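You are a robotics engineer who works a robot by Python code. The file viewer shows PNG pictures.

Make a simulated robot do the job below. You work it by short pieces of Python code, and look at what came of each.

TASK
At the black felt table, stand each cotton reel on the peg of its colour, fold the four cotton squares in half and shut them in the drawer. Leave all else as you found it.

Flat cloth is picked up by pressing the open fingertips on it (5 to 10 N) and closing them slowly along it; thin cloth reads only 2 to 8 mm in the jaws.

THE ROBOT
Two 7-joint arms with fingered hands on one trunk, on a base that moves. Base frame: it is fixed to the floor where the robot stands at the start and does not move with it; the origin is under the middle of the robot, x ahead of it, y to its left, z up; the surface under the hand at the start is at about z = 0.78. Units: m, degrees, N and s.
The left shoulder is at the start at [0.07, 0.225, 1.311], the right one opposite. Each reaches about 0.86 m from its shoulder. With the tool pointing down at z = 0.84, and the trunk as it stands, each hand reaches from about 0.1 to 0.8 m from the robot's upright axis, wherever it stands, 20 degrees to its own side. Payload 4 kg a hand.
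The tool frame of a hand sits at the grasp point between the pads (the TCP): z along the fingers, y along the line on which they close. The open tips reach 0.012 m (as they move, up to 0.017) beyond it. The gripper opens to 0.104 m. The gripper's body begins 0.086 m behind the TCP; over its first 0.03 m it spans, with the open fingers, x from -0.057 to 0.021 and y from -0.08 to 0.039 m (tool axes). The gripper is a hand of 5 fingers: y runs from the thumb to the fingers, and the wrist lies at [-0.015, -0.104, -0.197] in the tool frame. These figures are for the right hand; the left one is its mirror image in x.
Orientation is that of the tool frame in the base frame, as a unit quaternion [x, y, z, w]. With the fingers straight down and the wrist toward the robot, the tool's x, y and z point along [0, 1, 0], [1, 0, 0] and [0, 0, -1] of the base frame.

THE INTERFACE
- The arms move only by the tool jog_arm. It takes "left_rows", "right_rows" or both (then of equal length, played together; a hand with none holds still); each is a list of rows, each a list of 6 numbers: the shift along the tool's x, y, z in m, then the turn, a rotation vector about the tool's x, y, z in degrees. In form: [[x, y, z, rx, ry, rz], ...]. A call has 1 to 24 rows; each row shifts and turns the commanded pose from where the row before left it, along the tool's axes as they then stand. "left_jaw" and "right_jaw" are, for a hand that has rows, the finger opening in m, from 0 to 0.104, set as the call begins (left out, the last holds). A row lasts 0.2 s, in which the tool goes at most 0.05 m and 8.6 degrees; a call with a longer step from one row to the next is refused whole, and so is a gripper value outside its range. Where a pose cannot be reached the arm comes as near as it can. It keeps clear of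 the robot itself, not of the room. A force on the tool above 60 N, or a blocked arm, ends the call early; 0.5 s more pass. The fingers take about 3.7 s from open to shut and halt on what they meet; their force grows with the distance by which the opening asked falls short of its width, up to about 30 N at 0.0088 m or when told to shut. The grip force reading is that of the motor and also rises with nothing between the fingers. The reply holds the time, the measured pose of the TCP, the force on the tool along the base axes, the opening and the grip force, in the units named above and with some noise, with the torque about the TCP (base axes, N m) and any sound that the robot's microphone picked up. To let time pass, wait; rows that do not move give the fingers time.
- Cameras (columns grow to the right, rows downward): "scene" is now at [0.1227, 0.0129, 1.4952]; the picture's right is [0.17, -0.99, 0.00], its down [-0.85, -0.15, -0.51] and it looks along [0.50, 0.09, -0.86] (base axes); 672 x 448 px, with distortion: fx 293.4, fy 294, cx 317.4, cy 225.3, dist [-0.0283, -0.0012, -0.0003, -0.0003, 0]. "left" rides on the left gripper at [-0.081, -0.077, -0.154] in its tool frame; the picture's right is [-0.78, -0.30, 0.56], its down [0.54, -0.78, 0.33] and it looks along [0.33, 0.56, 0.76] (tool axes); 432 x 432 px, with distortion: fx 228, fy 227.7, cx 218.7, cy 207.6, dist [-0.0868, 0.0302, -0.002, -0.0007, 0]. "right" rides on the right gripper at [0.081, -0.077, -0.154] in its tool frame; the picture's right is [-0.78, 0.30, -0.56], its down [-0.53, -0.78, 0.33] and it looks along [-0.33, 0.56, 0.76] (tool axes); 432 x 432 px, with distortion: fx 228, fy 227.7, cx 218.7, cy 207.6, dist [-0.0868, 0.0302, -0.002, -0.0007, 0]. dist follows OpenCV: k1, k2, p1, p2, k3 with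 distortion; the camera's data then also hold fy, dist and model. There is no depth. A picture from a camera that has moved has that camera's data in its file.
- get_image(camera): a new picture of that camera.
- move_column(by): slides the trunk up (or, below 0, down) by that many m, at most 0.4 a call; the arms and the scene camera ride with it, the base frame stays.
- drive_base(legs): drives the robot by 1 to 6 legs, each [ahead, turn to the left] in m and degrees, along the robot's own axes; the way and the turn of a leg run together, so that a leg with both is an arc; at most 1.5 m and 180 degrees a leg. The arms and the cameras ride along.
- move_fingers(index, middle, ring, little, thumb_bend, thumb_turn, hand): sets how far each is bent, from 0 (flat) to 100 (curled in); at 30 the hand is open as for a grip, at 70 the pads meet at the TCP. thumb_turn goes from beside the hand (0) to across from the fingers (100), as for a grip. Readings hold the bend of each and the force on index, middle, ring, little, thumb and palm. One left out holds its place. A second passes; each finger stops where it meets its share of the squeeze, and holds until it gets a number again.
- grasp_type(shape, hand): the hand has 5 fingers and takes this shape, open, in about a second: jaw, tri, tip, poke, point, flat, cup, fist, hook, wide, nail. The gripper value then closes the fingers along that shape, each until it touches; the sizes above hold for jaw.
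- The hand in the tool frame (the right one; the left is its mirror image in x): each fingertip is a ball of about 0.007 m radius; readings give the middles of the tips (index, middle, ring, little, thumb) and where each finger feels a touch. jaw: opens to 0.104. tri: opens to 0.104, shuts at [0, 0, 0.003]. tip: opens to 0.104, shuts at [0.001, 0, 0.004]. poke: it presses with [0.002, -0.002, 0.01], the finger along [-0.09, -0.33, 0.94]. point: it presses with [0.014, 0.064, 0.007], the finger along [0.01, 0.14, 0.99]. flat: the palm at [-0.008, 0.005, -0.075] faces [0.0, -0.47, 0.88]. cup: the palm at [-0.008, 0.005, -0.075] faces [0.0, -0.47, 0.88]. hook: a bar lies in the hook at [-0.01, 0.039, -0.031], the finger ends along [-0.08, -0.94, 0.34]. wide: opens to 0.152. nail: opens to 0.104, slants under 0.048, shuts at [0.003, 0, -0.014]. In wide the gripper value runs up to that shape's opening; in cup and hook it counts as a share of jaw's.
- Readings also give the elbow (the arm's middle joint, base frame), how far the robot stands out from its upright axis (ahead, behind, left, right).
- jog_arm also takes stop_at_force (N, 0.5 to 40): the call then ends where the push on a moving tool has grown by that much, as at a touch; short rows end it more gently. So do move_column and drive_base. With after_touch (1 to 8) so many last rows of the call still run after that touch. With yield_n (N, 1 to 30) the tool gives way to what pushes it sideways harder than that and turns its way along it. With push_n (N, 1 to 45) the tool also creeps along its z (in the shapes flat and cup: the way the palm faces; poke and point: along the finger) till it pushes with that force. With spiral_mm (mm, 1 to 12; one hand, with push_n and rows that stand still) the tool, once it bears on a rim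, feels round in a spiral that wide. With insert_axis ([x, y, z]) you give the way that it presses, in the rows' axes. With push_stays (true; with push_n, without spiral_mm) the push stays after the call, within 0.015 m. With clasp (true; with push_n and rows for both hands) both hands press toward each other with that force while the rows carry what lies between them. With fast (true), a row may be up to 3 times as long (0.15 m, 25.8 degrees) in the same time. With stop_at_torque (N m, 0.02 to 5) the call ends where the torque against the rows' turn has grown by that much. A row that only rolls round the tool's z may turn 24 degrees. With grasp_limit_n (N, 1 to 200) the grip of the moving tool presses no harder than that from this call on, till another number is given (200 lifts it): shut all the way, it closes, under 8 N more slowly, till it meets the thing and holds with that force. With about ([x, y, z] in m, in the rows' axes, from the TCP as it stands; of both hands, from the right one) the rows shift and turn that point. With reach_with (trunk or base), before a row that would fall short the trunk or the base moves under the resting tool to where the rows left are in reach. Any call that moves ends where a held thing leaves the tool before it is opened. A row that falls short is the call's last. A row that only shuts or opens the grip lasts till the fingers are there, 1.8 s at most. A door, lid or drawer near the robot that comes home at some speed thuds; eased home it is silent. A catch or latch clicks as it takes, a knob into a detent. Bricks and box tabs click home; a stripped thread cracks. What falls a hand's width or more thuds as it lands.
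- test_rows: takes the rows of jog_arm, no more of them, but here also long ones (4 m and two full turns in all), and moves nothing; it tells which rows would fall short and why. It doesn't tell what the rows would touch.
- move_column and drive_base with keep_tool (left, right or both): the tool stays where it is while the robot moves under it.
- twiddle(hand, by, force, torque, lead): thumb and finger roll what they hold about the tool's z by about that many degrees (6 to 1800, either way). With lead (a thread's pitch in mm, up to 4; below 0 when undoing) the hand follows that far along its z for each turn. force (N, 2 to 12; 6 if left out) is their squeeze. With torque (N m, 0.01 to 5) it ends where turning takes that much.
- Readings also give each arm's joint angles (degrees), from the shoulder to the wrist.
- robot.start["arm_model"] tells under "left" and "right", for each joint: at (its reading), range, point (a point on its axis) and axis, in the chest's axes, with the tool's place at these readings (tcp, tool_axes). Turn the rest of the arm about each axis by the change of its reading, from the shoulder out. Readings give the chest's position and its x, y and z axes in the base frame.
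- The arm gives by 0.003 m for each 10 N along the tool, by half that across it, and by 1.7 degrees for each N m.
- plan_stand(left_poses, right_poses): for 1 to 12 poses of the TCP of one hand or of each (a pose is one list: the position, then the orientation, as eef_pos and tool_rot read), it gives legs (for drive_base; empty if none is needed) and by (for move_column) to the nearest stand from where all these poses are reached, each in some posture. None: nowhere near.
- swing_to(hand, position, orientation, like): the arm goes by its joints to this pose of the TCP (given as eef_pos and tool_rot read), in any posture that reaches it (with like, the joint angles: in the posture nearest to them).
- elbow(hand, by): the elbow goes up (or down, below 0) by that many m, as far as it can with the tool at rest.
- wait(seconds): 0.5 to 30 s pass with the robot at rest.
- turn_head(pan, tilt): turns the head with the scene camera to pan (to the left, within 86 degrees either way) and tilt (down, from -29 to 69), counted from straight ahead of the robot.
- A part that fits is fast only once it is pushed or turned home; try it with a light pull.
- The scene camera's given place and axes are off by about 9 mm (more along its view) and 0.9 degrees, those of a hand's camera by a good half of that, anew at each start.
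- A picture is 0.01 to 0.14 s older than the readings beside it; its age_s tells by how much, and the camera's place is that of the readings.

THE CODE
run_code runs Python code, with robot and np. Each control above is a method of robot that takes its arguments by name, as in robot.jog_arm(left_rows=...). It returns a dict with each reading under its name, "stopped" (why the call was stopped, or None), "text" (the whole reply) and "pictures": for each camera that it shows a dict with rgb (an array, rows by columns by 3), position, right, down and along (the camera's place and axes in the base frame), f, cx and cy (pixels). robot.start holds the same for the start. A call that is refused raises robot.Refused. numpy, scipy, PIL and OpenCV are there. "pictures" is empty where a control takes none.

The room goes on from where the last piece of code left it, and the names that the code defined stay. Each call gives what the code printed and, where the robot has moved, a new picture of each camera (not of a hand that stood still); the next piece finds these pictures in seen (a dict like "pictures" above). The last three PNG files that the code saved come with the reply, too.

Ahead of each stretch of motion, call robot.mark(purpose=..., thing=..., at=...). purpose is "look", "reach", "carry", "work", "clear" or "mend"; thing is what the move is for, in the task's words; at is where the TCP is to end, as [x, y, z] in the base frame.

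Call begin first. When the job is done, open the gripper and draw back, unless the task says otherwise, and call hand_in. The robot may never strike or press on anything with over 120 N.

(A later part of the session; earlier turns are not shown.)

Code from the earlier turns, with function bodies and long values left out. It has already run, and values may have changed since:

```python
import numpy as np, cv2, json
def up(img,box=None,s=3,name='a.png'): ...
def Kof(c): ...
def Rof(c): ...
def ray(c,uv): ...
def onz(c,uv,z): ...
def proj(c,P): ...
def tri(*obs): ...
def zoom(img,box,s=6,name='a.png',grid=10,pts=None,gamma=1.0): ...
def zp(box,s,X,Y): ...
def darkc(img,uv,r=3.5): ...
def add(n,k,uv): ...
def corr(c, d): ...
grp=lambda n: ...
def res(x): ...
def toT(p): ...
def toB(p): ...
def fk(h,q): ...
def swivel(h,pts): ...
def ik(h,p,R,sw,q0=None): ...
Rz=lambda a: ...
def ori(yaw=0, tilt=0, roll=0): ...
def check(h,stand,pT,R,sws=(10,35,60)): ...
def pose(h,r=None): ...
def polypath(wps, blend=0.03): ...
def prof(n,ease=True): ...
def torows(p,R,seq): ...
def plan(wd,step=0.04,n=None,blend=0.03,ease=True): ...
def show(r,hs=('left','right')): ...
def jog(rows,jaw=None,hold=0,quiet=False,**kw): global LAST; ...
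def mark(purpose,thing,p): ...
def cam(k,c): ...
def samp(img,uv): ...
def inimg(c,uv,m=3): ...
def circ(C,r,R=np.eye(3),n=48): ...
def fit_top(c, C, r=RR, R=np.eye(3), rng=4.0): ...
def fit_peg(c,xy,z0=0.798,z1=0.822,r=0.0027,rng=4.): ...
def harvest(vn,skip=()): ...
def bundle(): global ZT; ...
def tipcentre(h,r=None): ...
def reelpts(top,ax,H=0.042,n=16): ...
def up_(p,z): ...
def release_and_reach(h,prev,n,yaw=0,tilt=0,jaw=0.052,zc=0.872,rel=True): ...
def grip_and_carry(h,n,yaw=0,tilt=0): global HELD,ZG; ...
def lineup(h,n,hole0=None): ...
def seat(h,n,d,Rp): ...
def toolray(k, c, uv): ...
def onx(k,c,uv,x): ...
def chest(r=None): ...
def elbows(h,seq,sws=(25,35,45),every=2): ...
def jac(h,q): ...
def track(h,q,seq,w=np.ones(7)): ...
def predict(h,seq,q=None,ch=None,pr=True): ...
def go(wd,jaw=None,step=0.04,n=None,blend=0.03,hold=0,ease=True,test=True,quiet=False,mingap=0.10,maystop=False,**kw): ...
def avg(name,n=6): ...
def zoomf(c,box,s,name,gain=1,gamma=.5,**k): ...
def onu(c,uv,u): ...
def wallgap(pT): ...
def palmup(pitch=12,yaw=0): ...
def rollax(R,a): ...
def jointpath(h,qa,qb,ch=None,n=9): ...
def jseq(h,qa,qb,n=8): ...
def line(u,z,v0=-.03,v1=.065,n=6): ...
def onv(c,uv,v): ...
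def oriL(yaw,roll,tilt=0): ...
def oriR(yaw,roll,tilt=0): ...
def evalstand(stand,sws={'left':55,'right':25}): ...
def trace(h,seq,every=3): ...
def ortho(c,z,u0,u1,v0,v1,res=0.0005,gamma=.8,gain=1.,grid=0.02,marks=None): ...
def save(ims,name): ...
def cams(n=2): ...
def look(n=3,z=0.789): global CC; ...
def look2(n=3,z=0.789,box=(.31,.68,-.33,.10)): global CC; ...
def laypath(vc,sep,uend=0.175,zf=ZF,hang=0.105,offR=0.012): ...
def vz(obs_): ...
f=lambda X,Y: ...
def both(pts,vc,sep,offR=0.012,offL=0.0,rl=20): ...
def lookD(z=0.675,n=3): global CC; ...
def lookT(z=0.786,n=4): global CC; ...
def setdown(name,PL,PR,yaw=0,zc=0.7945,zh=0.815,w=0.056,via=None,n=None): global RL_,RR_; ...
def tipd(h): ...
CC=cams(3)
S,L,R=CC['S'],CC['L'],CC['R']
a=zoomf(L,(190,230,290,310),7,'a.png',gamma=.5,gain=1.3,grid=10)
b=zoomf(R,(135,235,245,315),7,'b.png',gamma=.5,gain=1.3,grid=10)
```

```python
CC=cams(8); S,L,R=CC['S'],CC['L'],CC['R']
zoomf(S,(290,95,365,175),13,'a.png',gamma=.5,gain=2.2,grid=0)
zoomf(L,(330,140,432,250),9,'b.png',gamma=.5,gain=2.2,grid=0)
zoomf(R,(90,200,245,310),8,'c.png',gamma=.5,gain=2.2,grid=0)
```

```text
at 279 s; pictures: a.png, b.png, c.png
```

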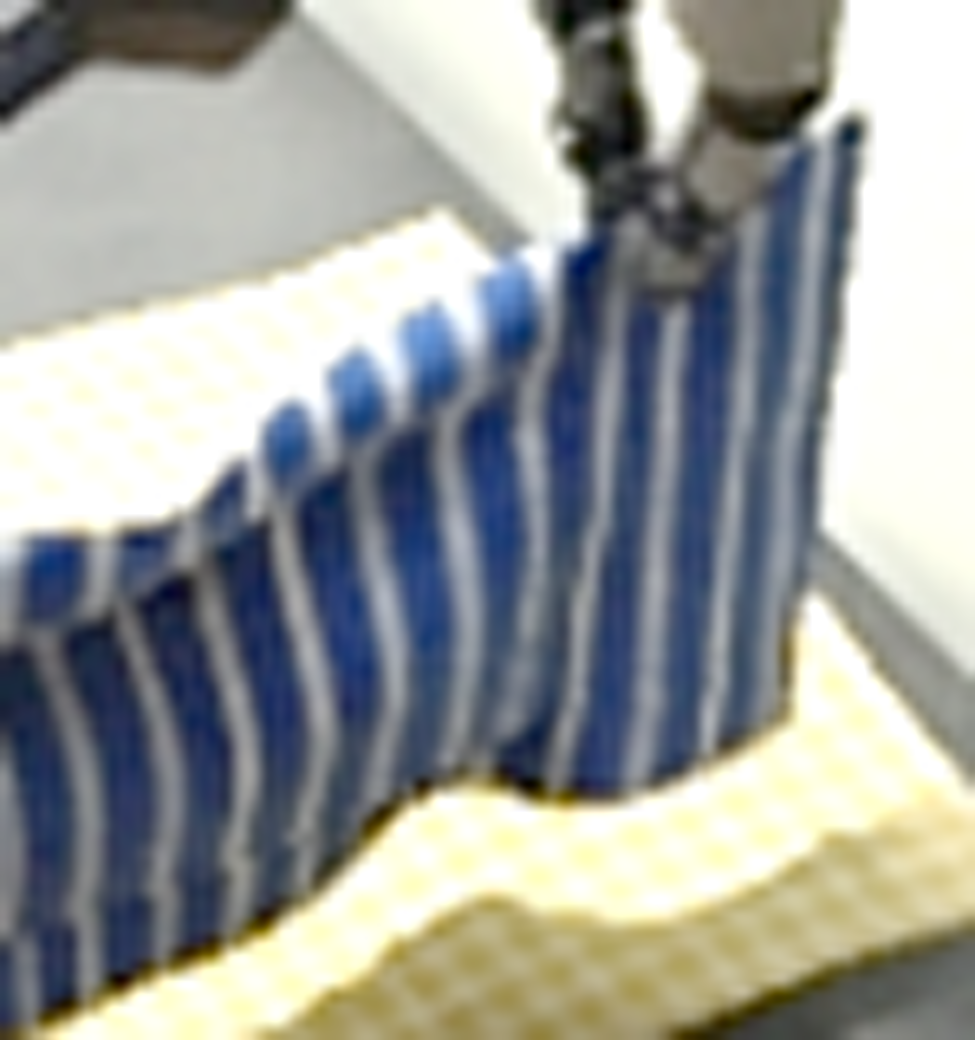

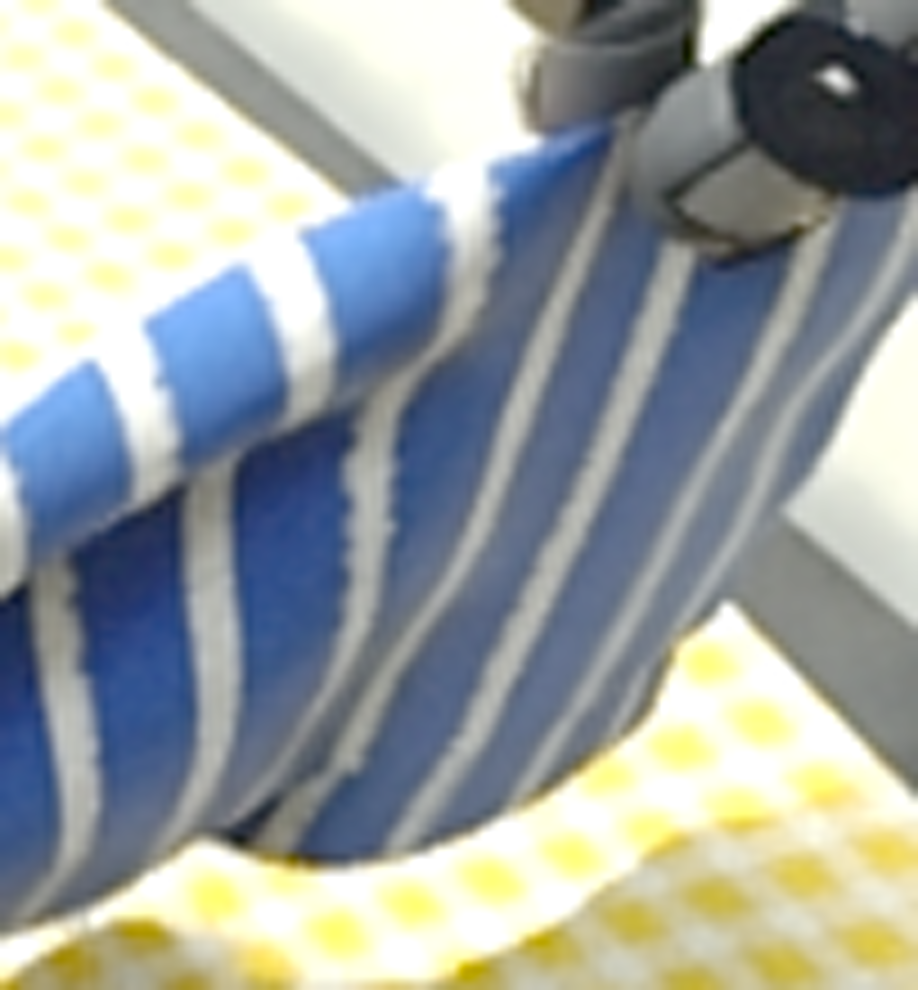

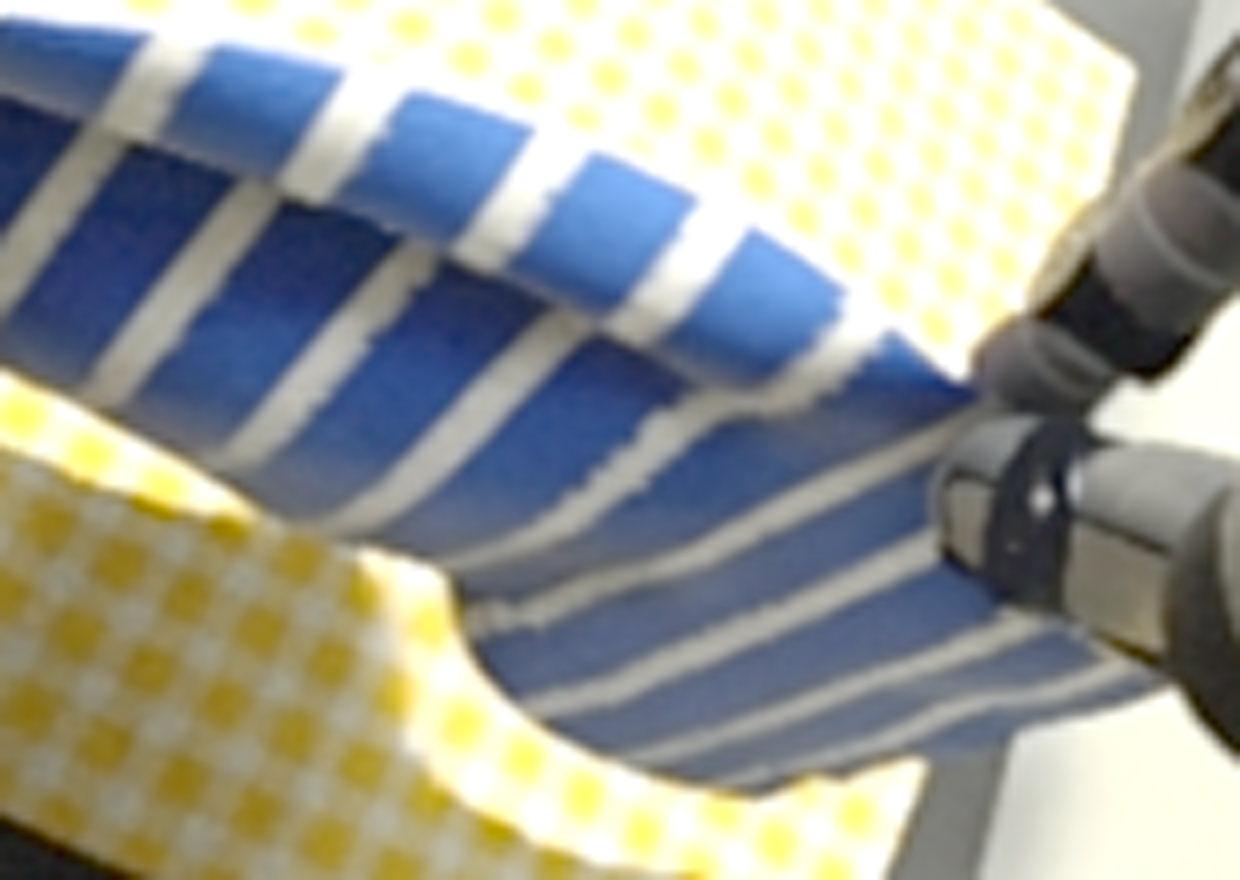

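```python
vc,sep=0.035,0.170
def both2(ptsR,ptsL):
    return {'left':[(toB([u,vc+sep/2,z]),oriL(0,20,t)) for u,z,t in ptsL],'right':[(toB([u,vc-sep/2,z]),oriR(0,0,t)) for u,z,t in ptsR]}
mark('carry','blue striped cotton square',toB([0.168,vc-sep/2,0.70]))
wd=both2([(0.335,0.938,8),(0.296,0.89,12),(0.298,0.815,13)],[(0.331,0.908,8),(0.291,0.857,12),(0.292,0.781,14)])
r=go(wd,step=0.03,blend=0.03,mingap=0.095)
lookD(0.67)
zoomf(CC['S'],(190,170,450,400),4,'b.png',gamma=.7,grid=0)
```

```text
pred right elbow gap 0.100 at [ 0.046 -0.212  0.971] wrist gap 0.101 low [-0.118 -0.171  0.872] end sw 29 margin j4 19 q [ 12.  21. -36. 120.   8. -68.  23.]
left T [0.2916 0.1194 0.7815] y [0.971 0.007 0.238] z [ 0.226 -0.344 -0.912] w 0.0088 grip 20.6 F [0.0, 0.2, 0.4] ff [0.0, 0.1, 0.1, 0.0, 0.0, 0.0] elbowT [0.137 0.509 0.892] sw 37 q [8.1, 33.1, -59.2, 126.9, -26.9, -80.6, 94.0]
right T [ 0.299  -0.049   0.8159] y [0.972 0.007 0.234] z [ 0.234  0.007 -0.972] w 0.0 grip 20.2 F [-0.9, 0.0, 1.6] ff [0.0, 0.1, 0.0, 0.0, 0.0, 0.1] elbowT [-0.119 -0.169  0.872] sw 29 q [11.6, 21.2, -35.6, 119.5, 8.2, -67.1, 22.0]
  > left joints allow a turn about the tool's z of: [350.0, -70.0]
  > right joints allow a turn about the tool's z of: [60.0, -240.0]
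  > stops so far: 1
at 283 s; pictures: scene, right, left, a.png, b.png
```

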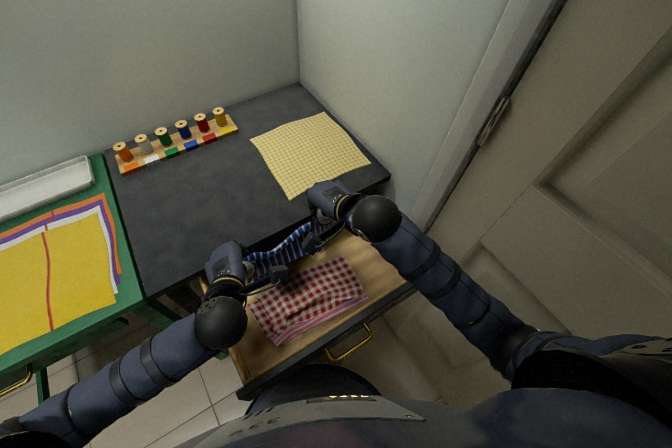

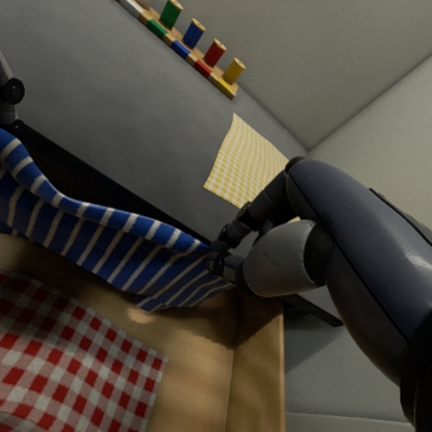

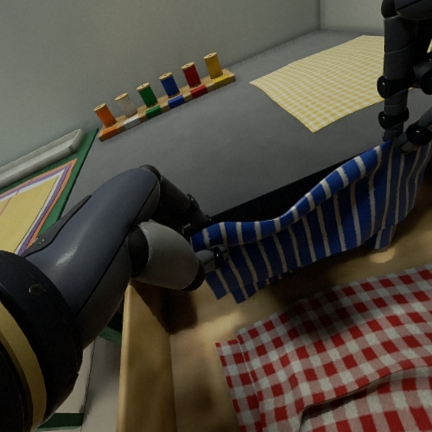

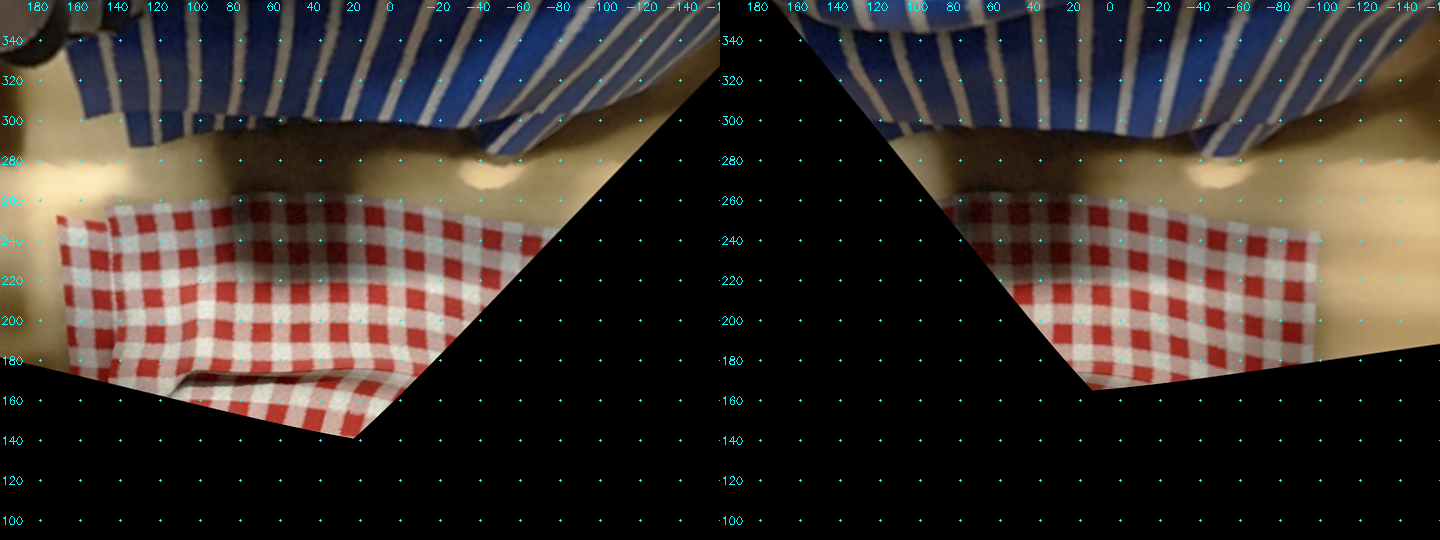

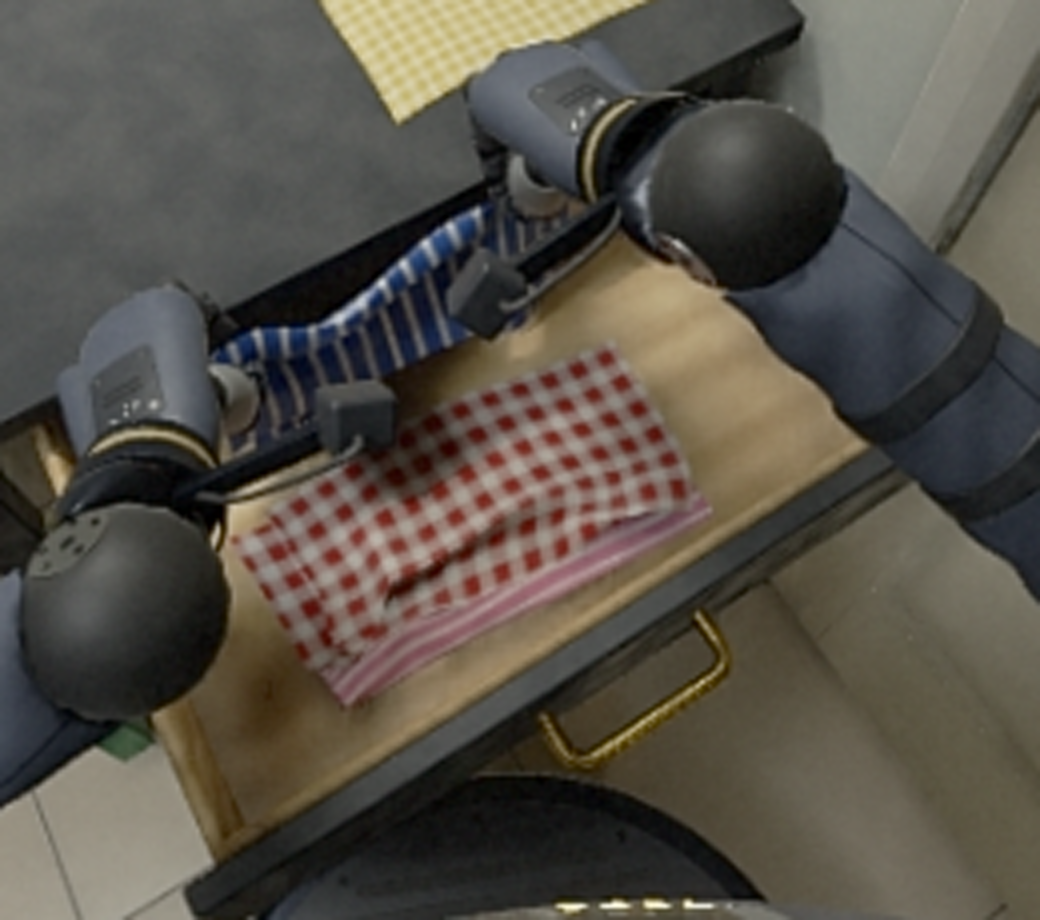

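```python
wd=both2([(0.304,0.803,13),(0.289,0.794,12),(0.275,0.772,11),(0.24,0.760,9),(0.20,0.733,6),(0.178,0.711,4),(0.164,0.701,3)],
         [(0.298,0.769,14),(0.285,0.760,13),(0.274,0.737,12),(0.253,0.728,11),(0.226,0.712,10),(0.208,0.699,9),(0.197,0.694,9)])
r=go(wd,step=0.014,blend=0.008)
lookD(0.675)
zoomf(CC['S'],(190,170,450,400),4,'b.png',gamma=.7,grid=0)
```

```text
pred right elbow gap 0.138 at [-0.241 -0.174  0.886] wrist gap 0.222 low [-0.147 -0.167  0.869] end sw 33 margin j4 21 q [-10.  31. -36. 122.   2. -58.  26.]
left T [0.1972 0.1205 0.693 ] y [ 0.987 -0.004  0.163] z [ 0.152 -0.34  -0.928] w 0.0088 grip 19.9 F [1.2, 0.4, 0.3] ff [0.0, 0.0, 0.0, 0.1, 0.0, 0.0] elbowT [0.079 0.512 0.877] sw 18 q [-2.3, 29.4, -67.5, 117.8, -39.9, -76.1, 104.7]
right T [ 0.1633 -0.0494  0.7018] y [ 0.999 -0.005  0.049] z [ 0.049 -0.002 -0.999] w 0.0 grip 19.8 F [0.1, 0.2, 3.3] ff [0.0, 0.0, 0.0, 0.0, 0.0, 0.0] elbowT [-0.241 -0.175  0.886] sw 33 q [-9.3, 31.2, -36.4, 122.4, 1.6, -58.4, 26.5]
  > left joints allow a turn about the tool's z of: [350.0, -80.0]
  > right joints allow a turn about the tool's z of: [70.0, -270.0]
  > stops so far: 1
at 287 s; pictures: scene, right, left, a.png, b.png
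```

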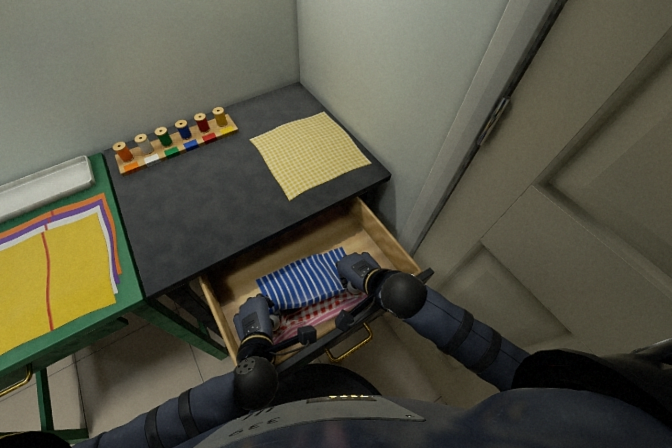

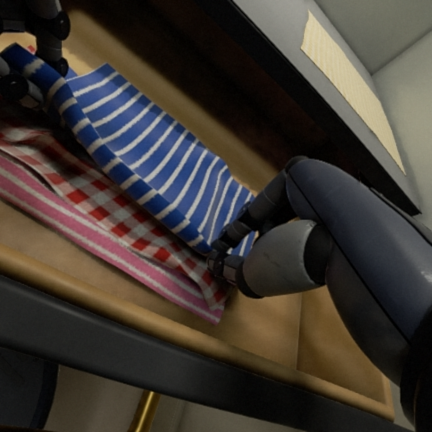

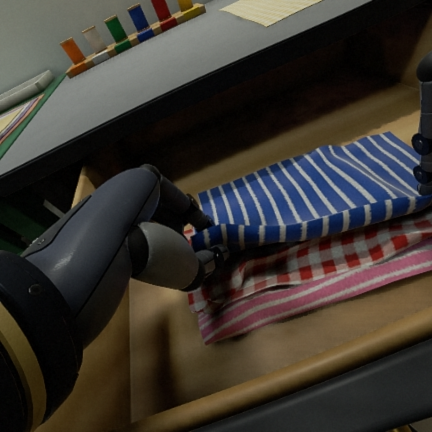

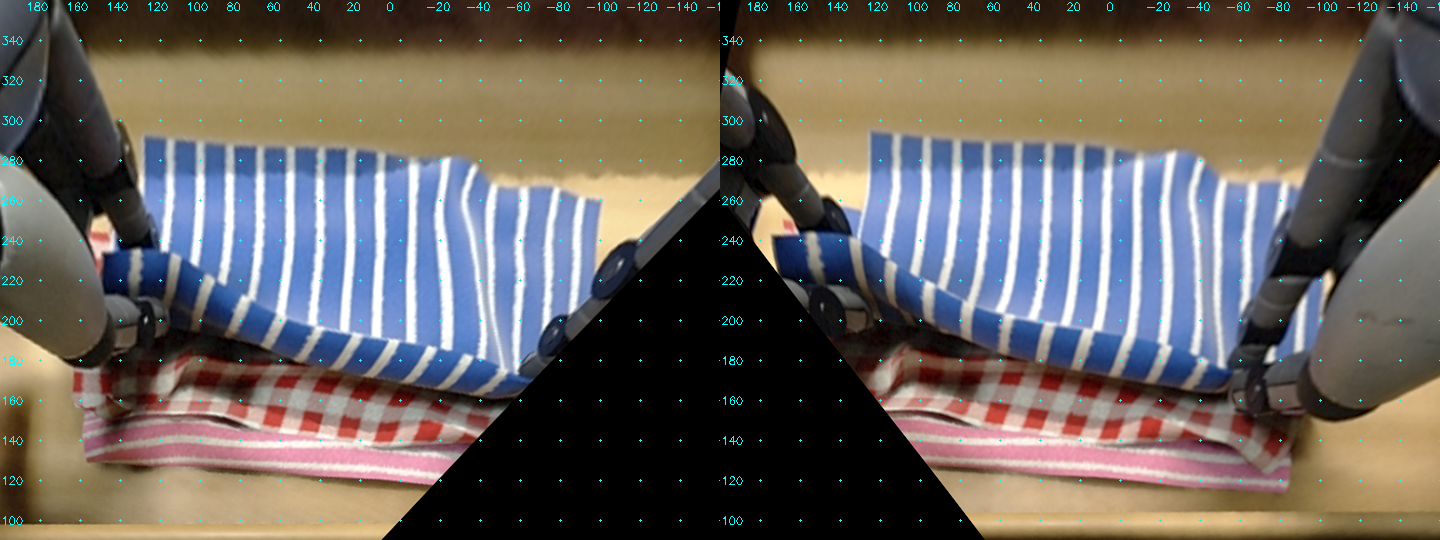

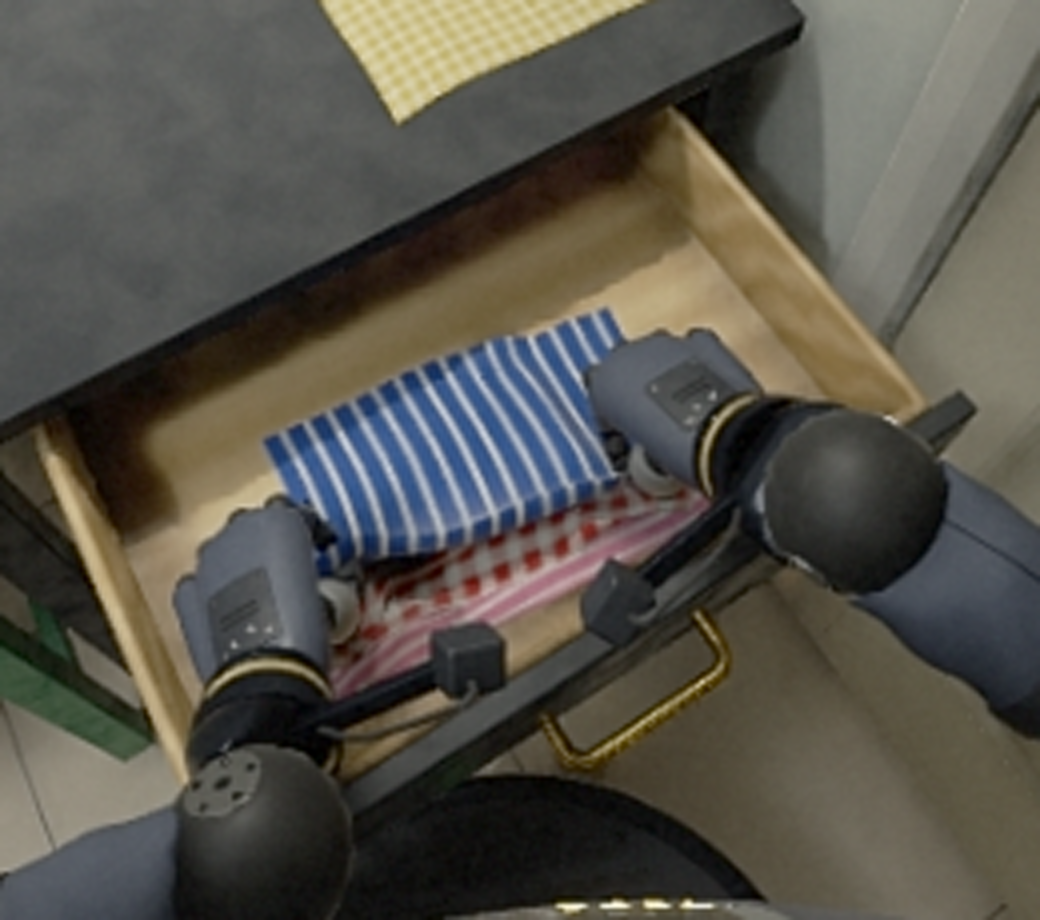

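```python
mark('clear','blue striped cotton square',toB([0.18,vc-sep/2,0.765]))
r=jog({'left':[[0]*6],'right':[[0]*6]},jaw={'left':0.032,'right':0.022},quiet=True)
wd=both2([(0.164,0.715,3),(0.166,0.74,5),(0.178,0.765,7)],[(0.192,0.706,8),(0.170,0.722,5),(0.165,0.745,5),(0.176,0.768,7)])
r=go(wd,step=0.013,blend=0.01)
lookD(0.675)
zoomf(CC['S'],(190,170,450,400),4,'b.png',gamma=.7,grid=0)
save([cv2.resize((255*np.clip(CC[k]['f32']*1.3/255,0,1)**.7).astype(np.uint8),None,fx=1.7,fy=1.7,interpolation=cv2.INTER_CUBIC) for k in 'LR'],'c.png')
```

```text
pred right elbow gap 0.128 at [-0.23  -0.184  0.888] wrist gap 0.247 low [-0.241 -0.175  0.886] end sw 33 margin j4 13 q [ -7.  32. -35. 131.   4. -65.  26.]
left T [0.1761 0.1201 0.7678] y [ 0.993 -0.003  0.116] z [ 0.108 -0.344 -0.933] w 0.0328 grip 0.1 F [0.6, 0.9, -0.9] ff [0.0, 0.1, 0.1, 0.0, 0.0, 0.0] elbowT [0.075 0.506 0.874] sw 14 q [-2.6, 28.2, -67.2, 132.2, -36.6, -87.9, 95.2]
right T [ 0.1785 -0.051   0.7643] y [0.993 0.003 0.122] z [ 0.122  0.    -0.993] w 0.0235 grip 0.0 F [-2.1, -0.4, 2.1] ff [0.0, 0.0, 0.1, 0.0, 0.1, 0.1] elbowT [-0.23  -0.184  0.889] sw 33 q [-6.8, 32.1, -34.6, 130.7, 3.9, -64.1, 26.0]
  > left joints allow a turn about the tool's z of: [150.0, -60.0]
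  > right joints allow a turn about the tool's z of: [70.0, -290.0]
  > stops so far: 1
at 291 s; pictures: scene, right, left, a.png, b.png, c.png
```

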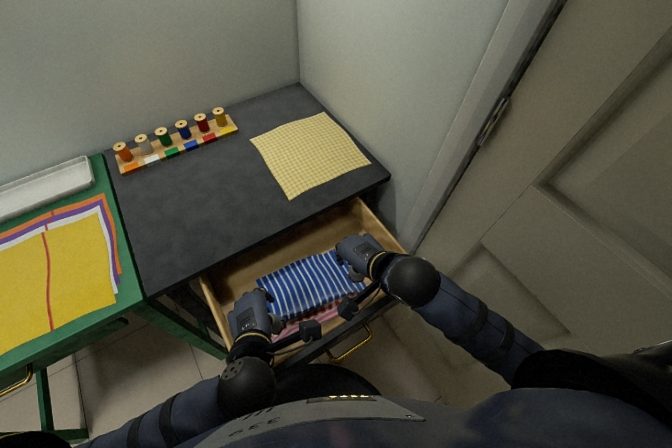

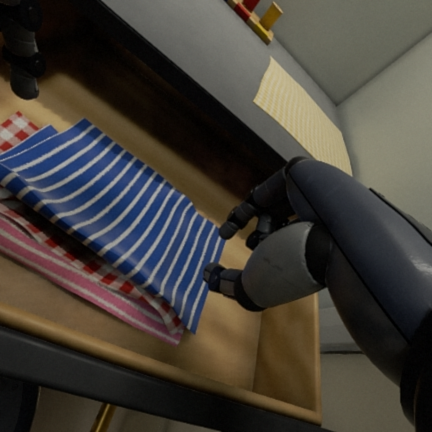

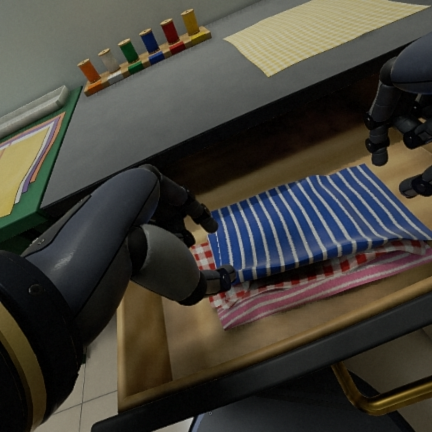

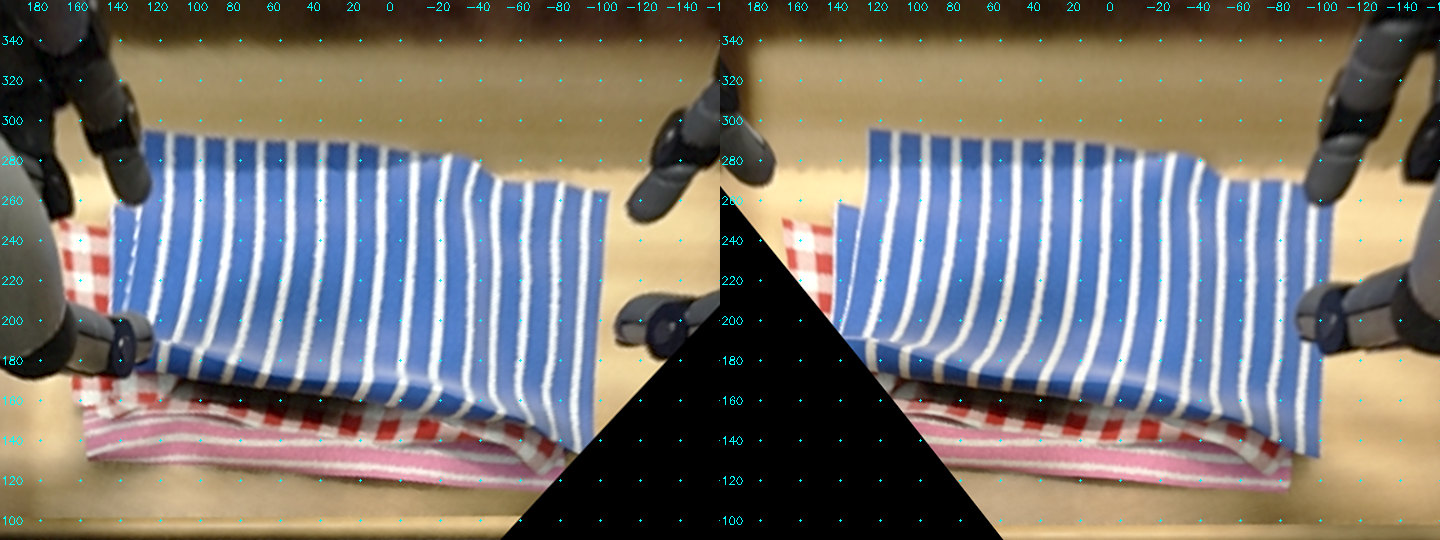

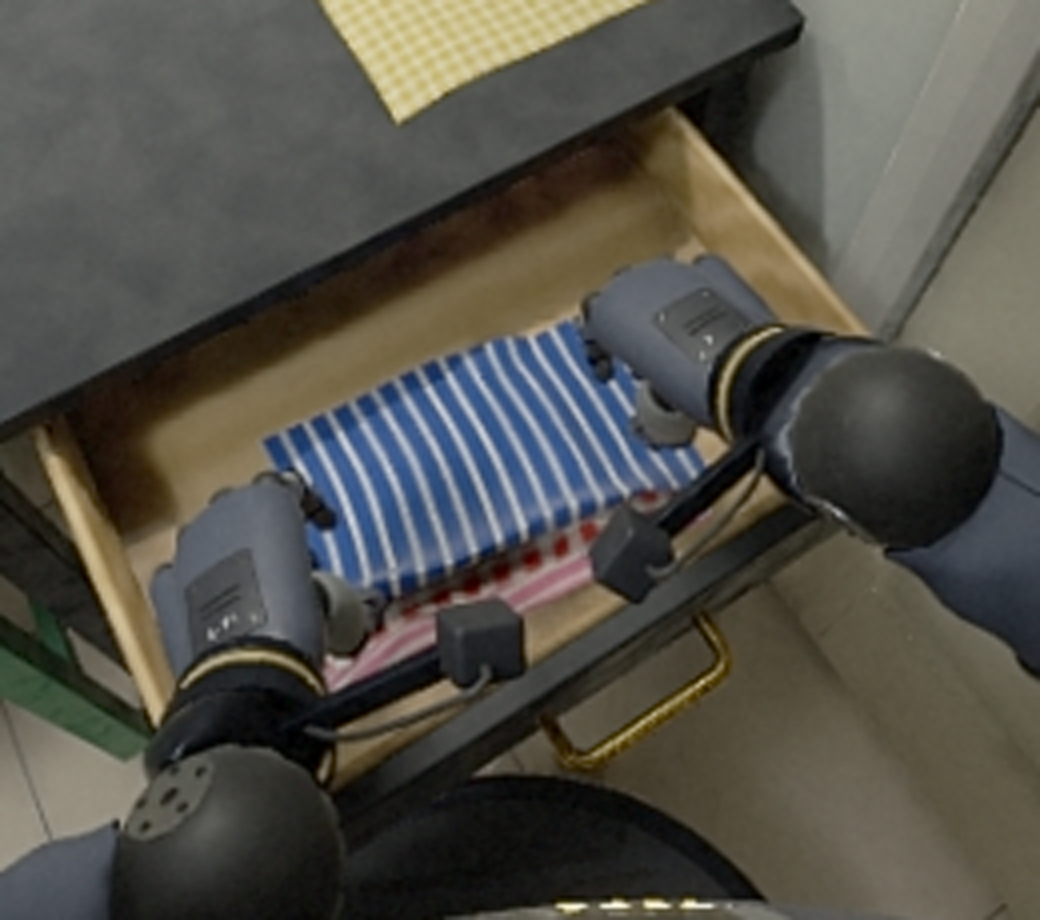

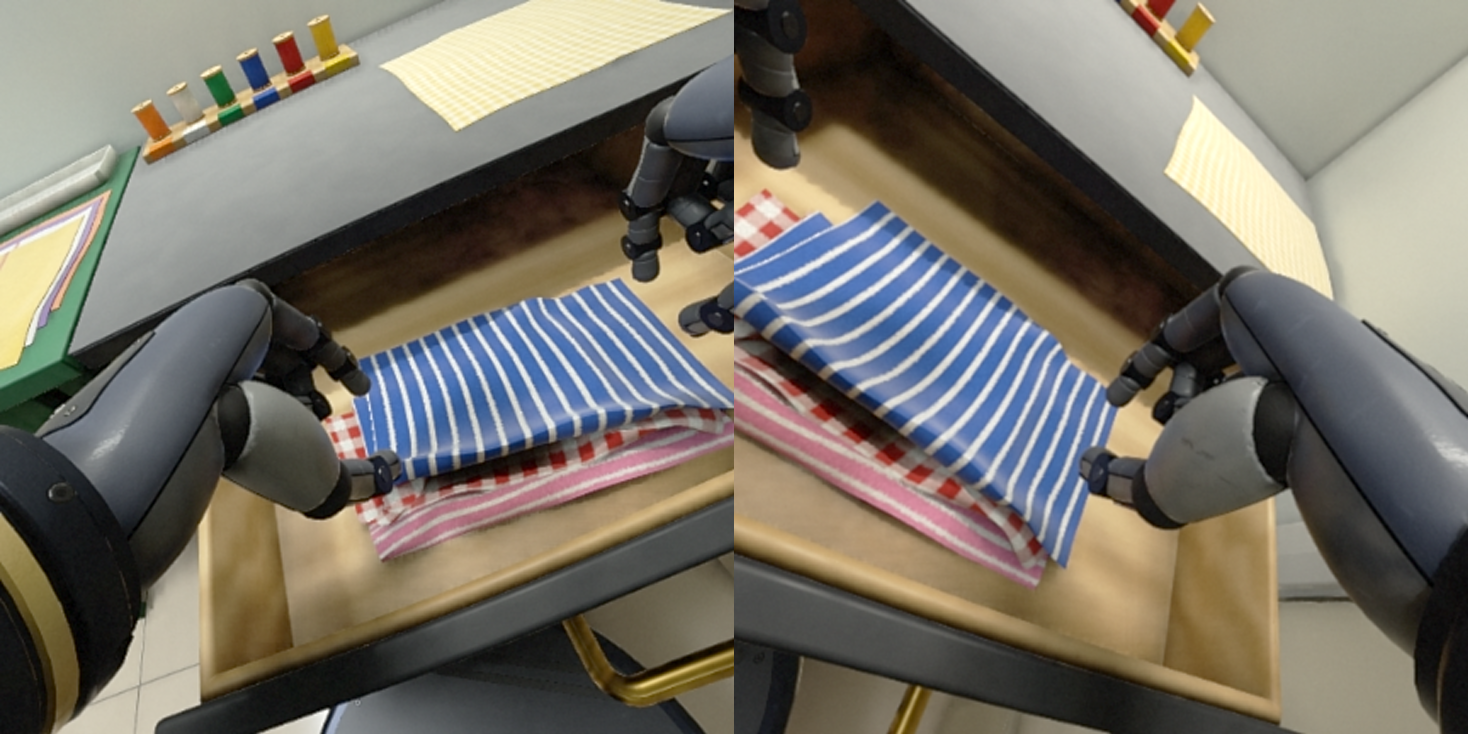

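```python
CC=cams(5); S,L,R=CC['S'],CC['L'],CC['R']
a=zoomf(L,(190,190,400,335),6,'a.png',gamma=.6,gain=1.3,grid=10)
b=zoomf(R,(0,105,230,345),5,'b.png',gamma=.6,gain=1.3,grid=10)
```

```text
at 291 s; pictures: a.png, b.png
```

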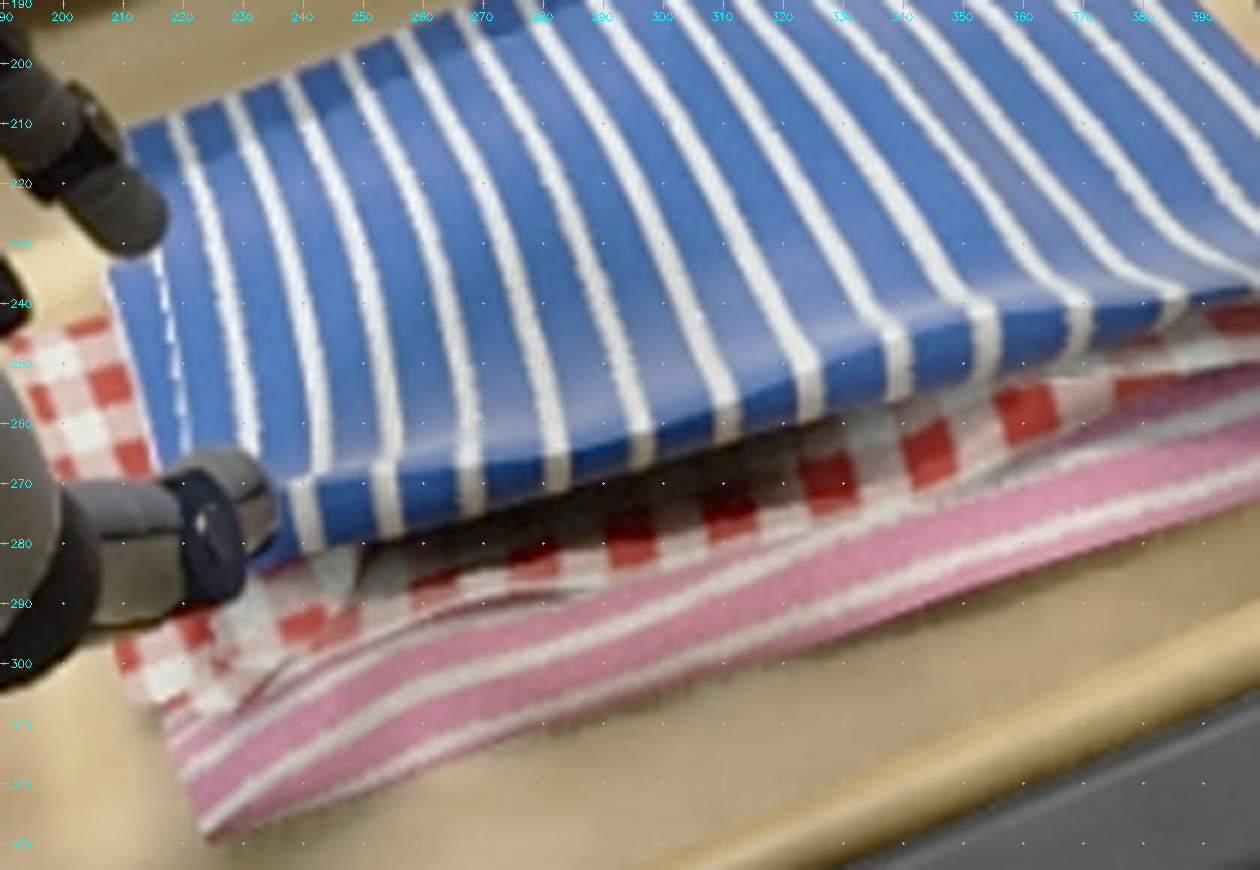

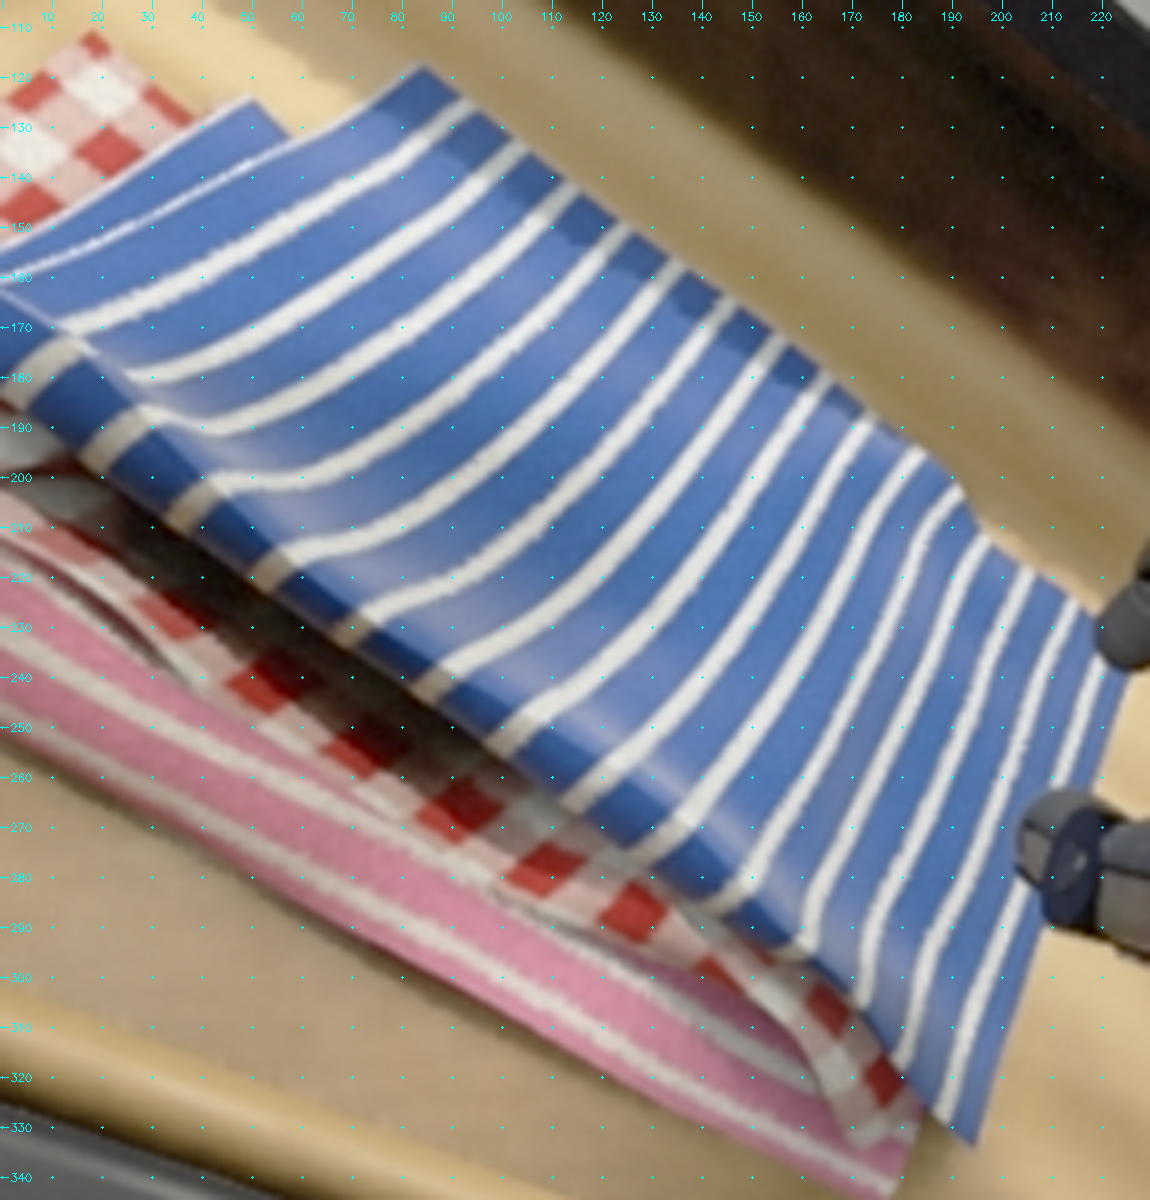

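```python
for n,l,r_ in [('apex2',(240,269),(15,173)),('apex3',(253.5,267),(30,187)),('apex4',(267,266),(43,201)),('apex5',(281.5,265),(58,216)),('apex6',(296,262),(72,228)),('apex8',(324,251),(104,251)),('apex10',(353,240),(136,271)),('front2',(241.5,281),(1,183)),('front3',(254.5,279),(18,197)),('front5',(282.5,271),(52,221)),('front8',(324.3,259),(100,255)),('top corner',(209,211.5),(84,117.5)),('low corner',(207.3,234),(50,124)),('top s1',(218.5,209),(94,125))]:
    P,e=tri((L,l),(R,r_)); print(n,toT(P),e)
```

```text
apex2 [0.1796 0.1149 0.6977] [0.0001, 0.0001]
apex3 [0.1762 0.1    0.6962] [0.0, 0.0]
apex4 [0.1719 0.0857 0.6945] [0.0, 0.0]
apex5 [0.169  0.0702 0.6886] [0.0002, 0.0002]
apex6 [0.1646 0.0547 0.6914] [0.0002, 0.0002]
apex8 [0.162  0.0216 0.6908] [0.0015, 0.0015]
apex10 [ 0.16   -0.0124  0.6904] [0.002, 0.002]
front2 [0.1693 0.1187 0.6899] [0.0005, 0.0005]
front3 [0.1679 0.1044 0.6845] [0.0005, 0.0005]
front5 [0.1637 0.0718 0.685 ] [0.0004, 0.0004]
front8 [0.1601 0.0223 0.6772] [0.0001, 0.0001]
top corner [0.3091 0.132  0.6598] [0.0004, 0.0004]
low corner [0.262  0.1436 0.6703] [0.0006, 0.0006]
top s1 [0.3032 0.1158 0.6644] [0.0011, 0.0011]
at 291 s; pictures: none, as the robot has not moved
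```

```python
mark('mend','blue striped cotton square',toB([0.163,0.098,0.681]))
R0=oriL(0,20,1)
r=go({'left':[(toB([0.212,0.106,0.725]),oriL(0,20,3)),(toB([0.215,0.099,0.695]),R0),(toB([0.212,0.098,0.6805]),R0)]},jaw=0.013,step=0.018,blend=0.012)
r=go({'left':[(toB([0.163,0.098,0.6805]),oriL(0,20,0))]},step=0.009,stop_at_force=12)
lookD(0.672)
save([cv2.resize((255*np.clip(CC[k]['f32']*1.3/255,0,1)**.7).astype(np.uint8),None,fx=1.7,fy=1.7,interpolation=cv2.INTER_CUBIC) for k in 'LR'],'c.png')
```

```text
left T [0.2126 0.0984 0.6807] y [1.    0.003 0.026] z [ 0.026 -0.34  -0.94 ] w 0.0131 grip 0.1 F [1.0, -0.4, 0.2] ff [0.0, 0.0, 0.0, 0.1, 0.0, 0.0] elbowT [0.089 0.489 0.869] sw 23 q [0.8, 26.2, -62.5, 114.8, -27.1, -74.4, 100.0]
  > left joints allow a turn about the tool's z of: [350.0, -80.0]
  > stops so far: 1
left T [0.1631 0.0982 0.6813] y [ 1.    -0.003 -0.003] z [-0.004 -0.342 -0.94 ] w 0.0133 grip 0.0 F [1.5, -0.5, -1.8] ff [0.0, 0.0, 0.1, 0.1, 0.0, 0.1] elbowT [0.065 0.491 0.867] sw 13 q [-3.2, 24.7, -66.0, 116.9, -31.5, -77.1, 101.6]
  > left joints allow a turn about the tool's z of: [350.0, -70.0]
  > stops so far: 1
at 295 s; pictures: scene, left, a.png, c.png
```

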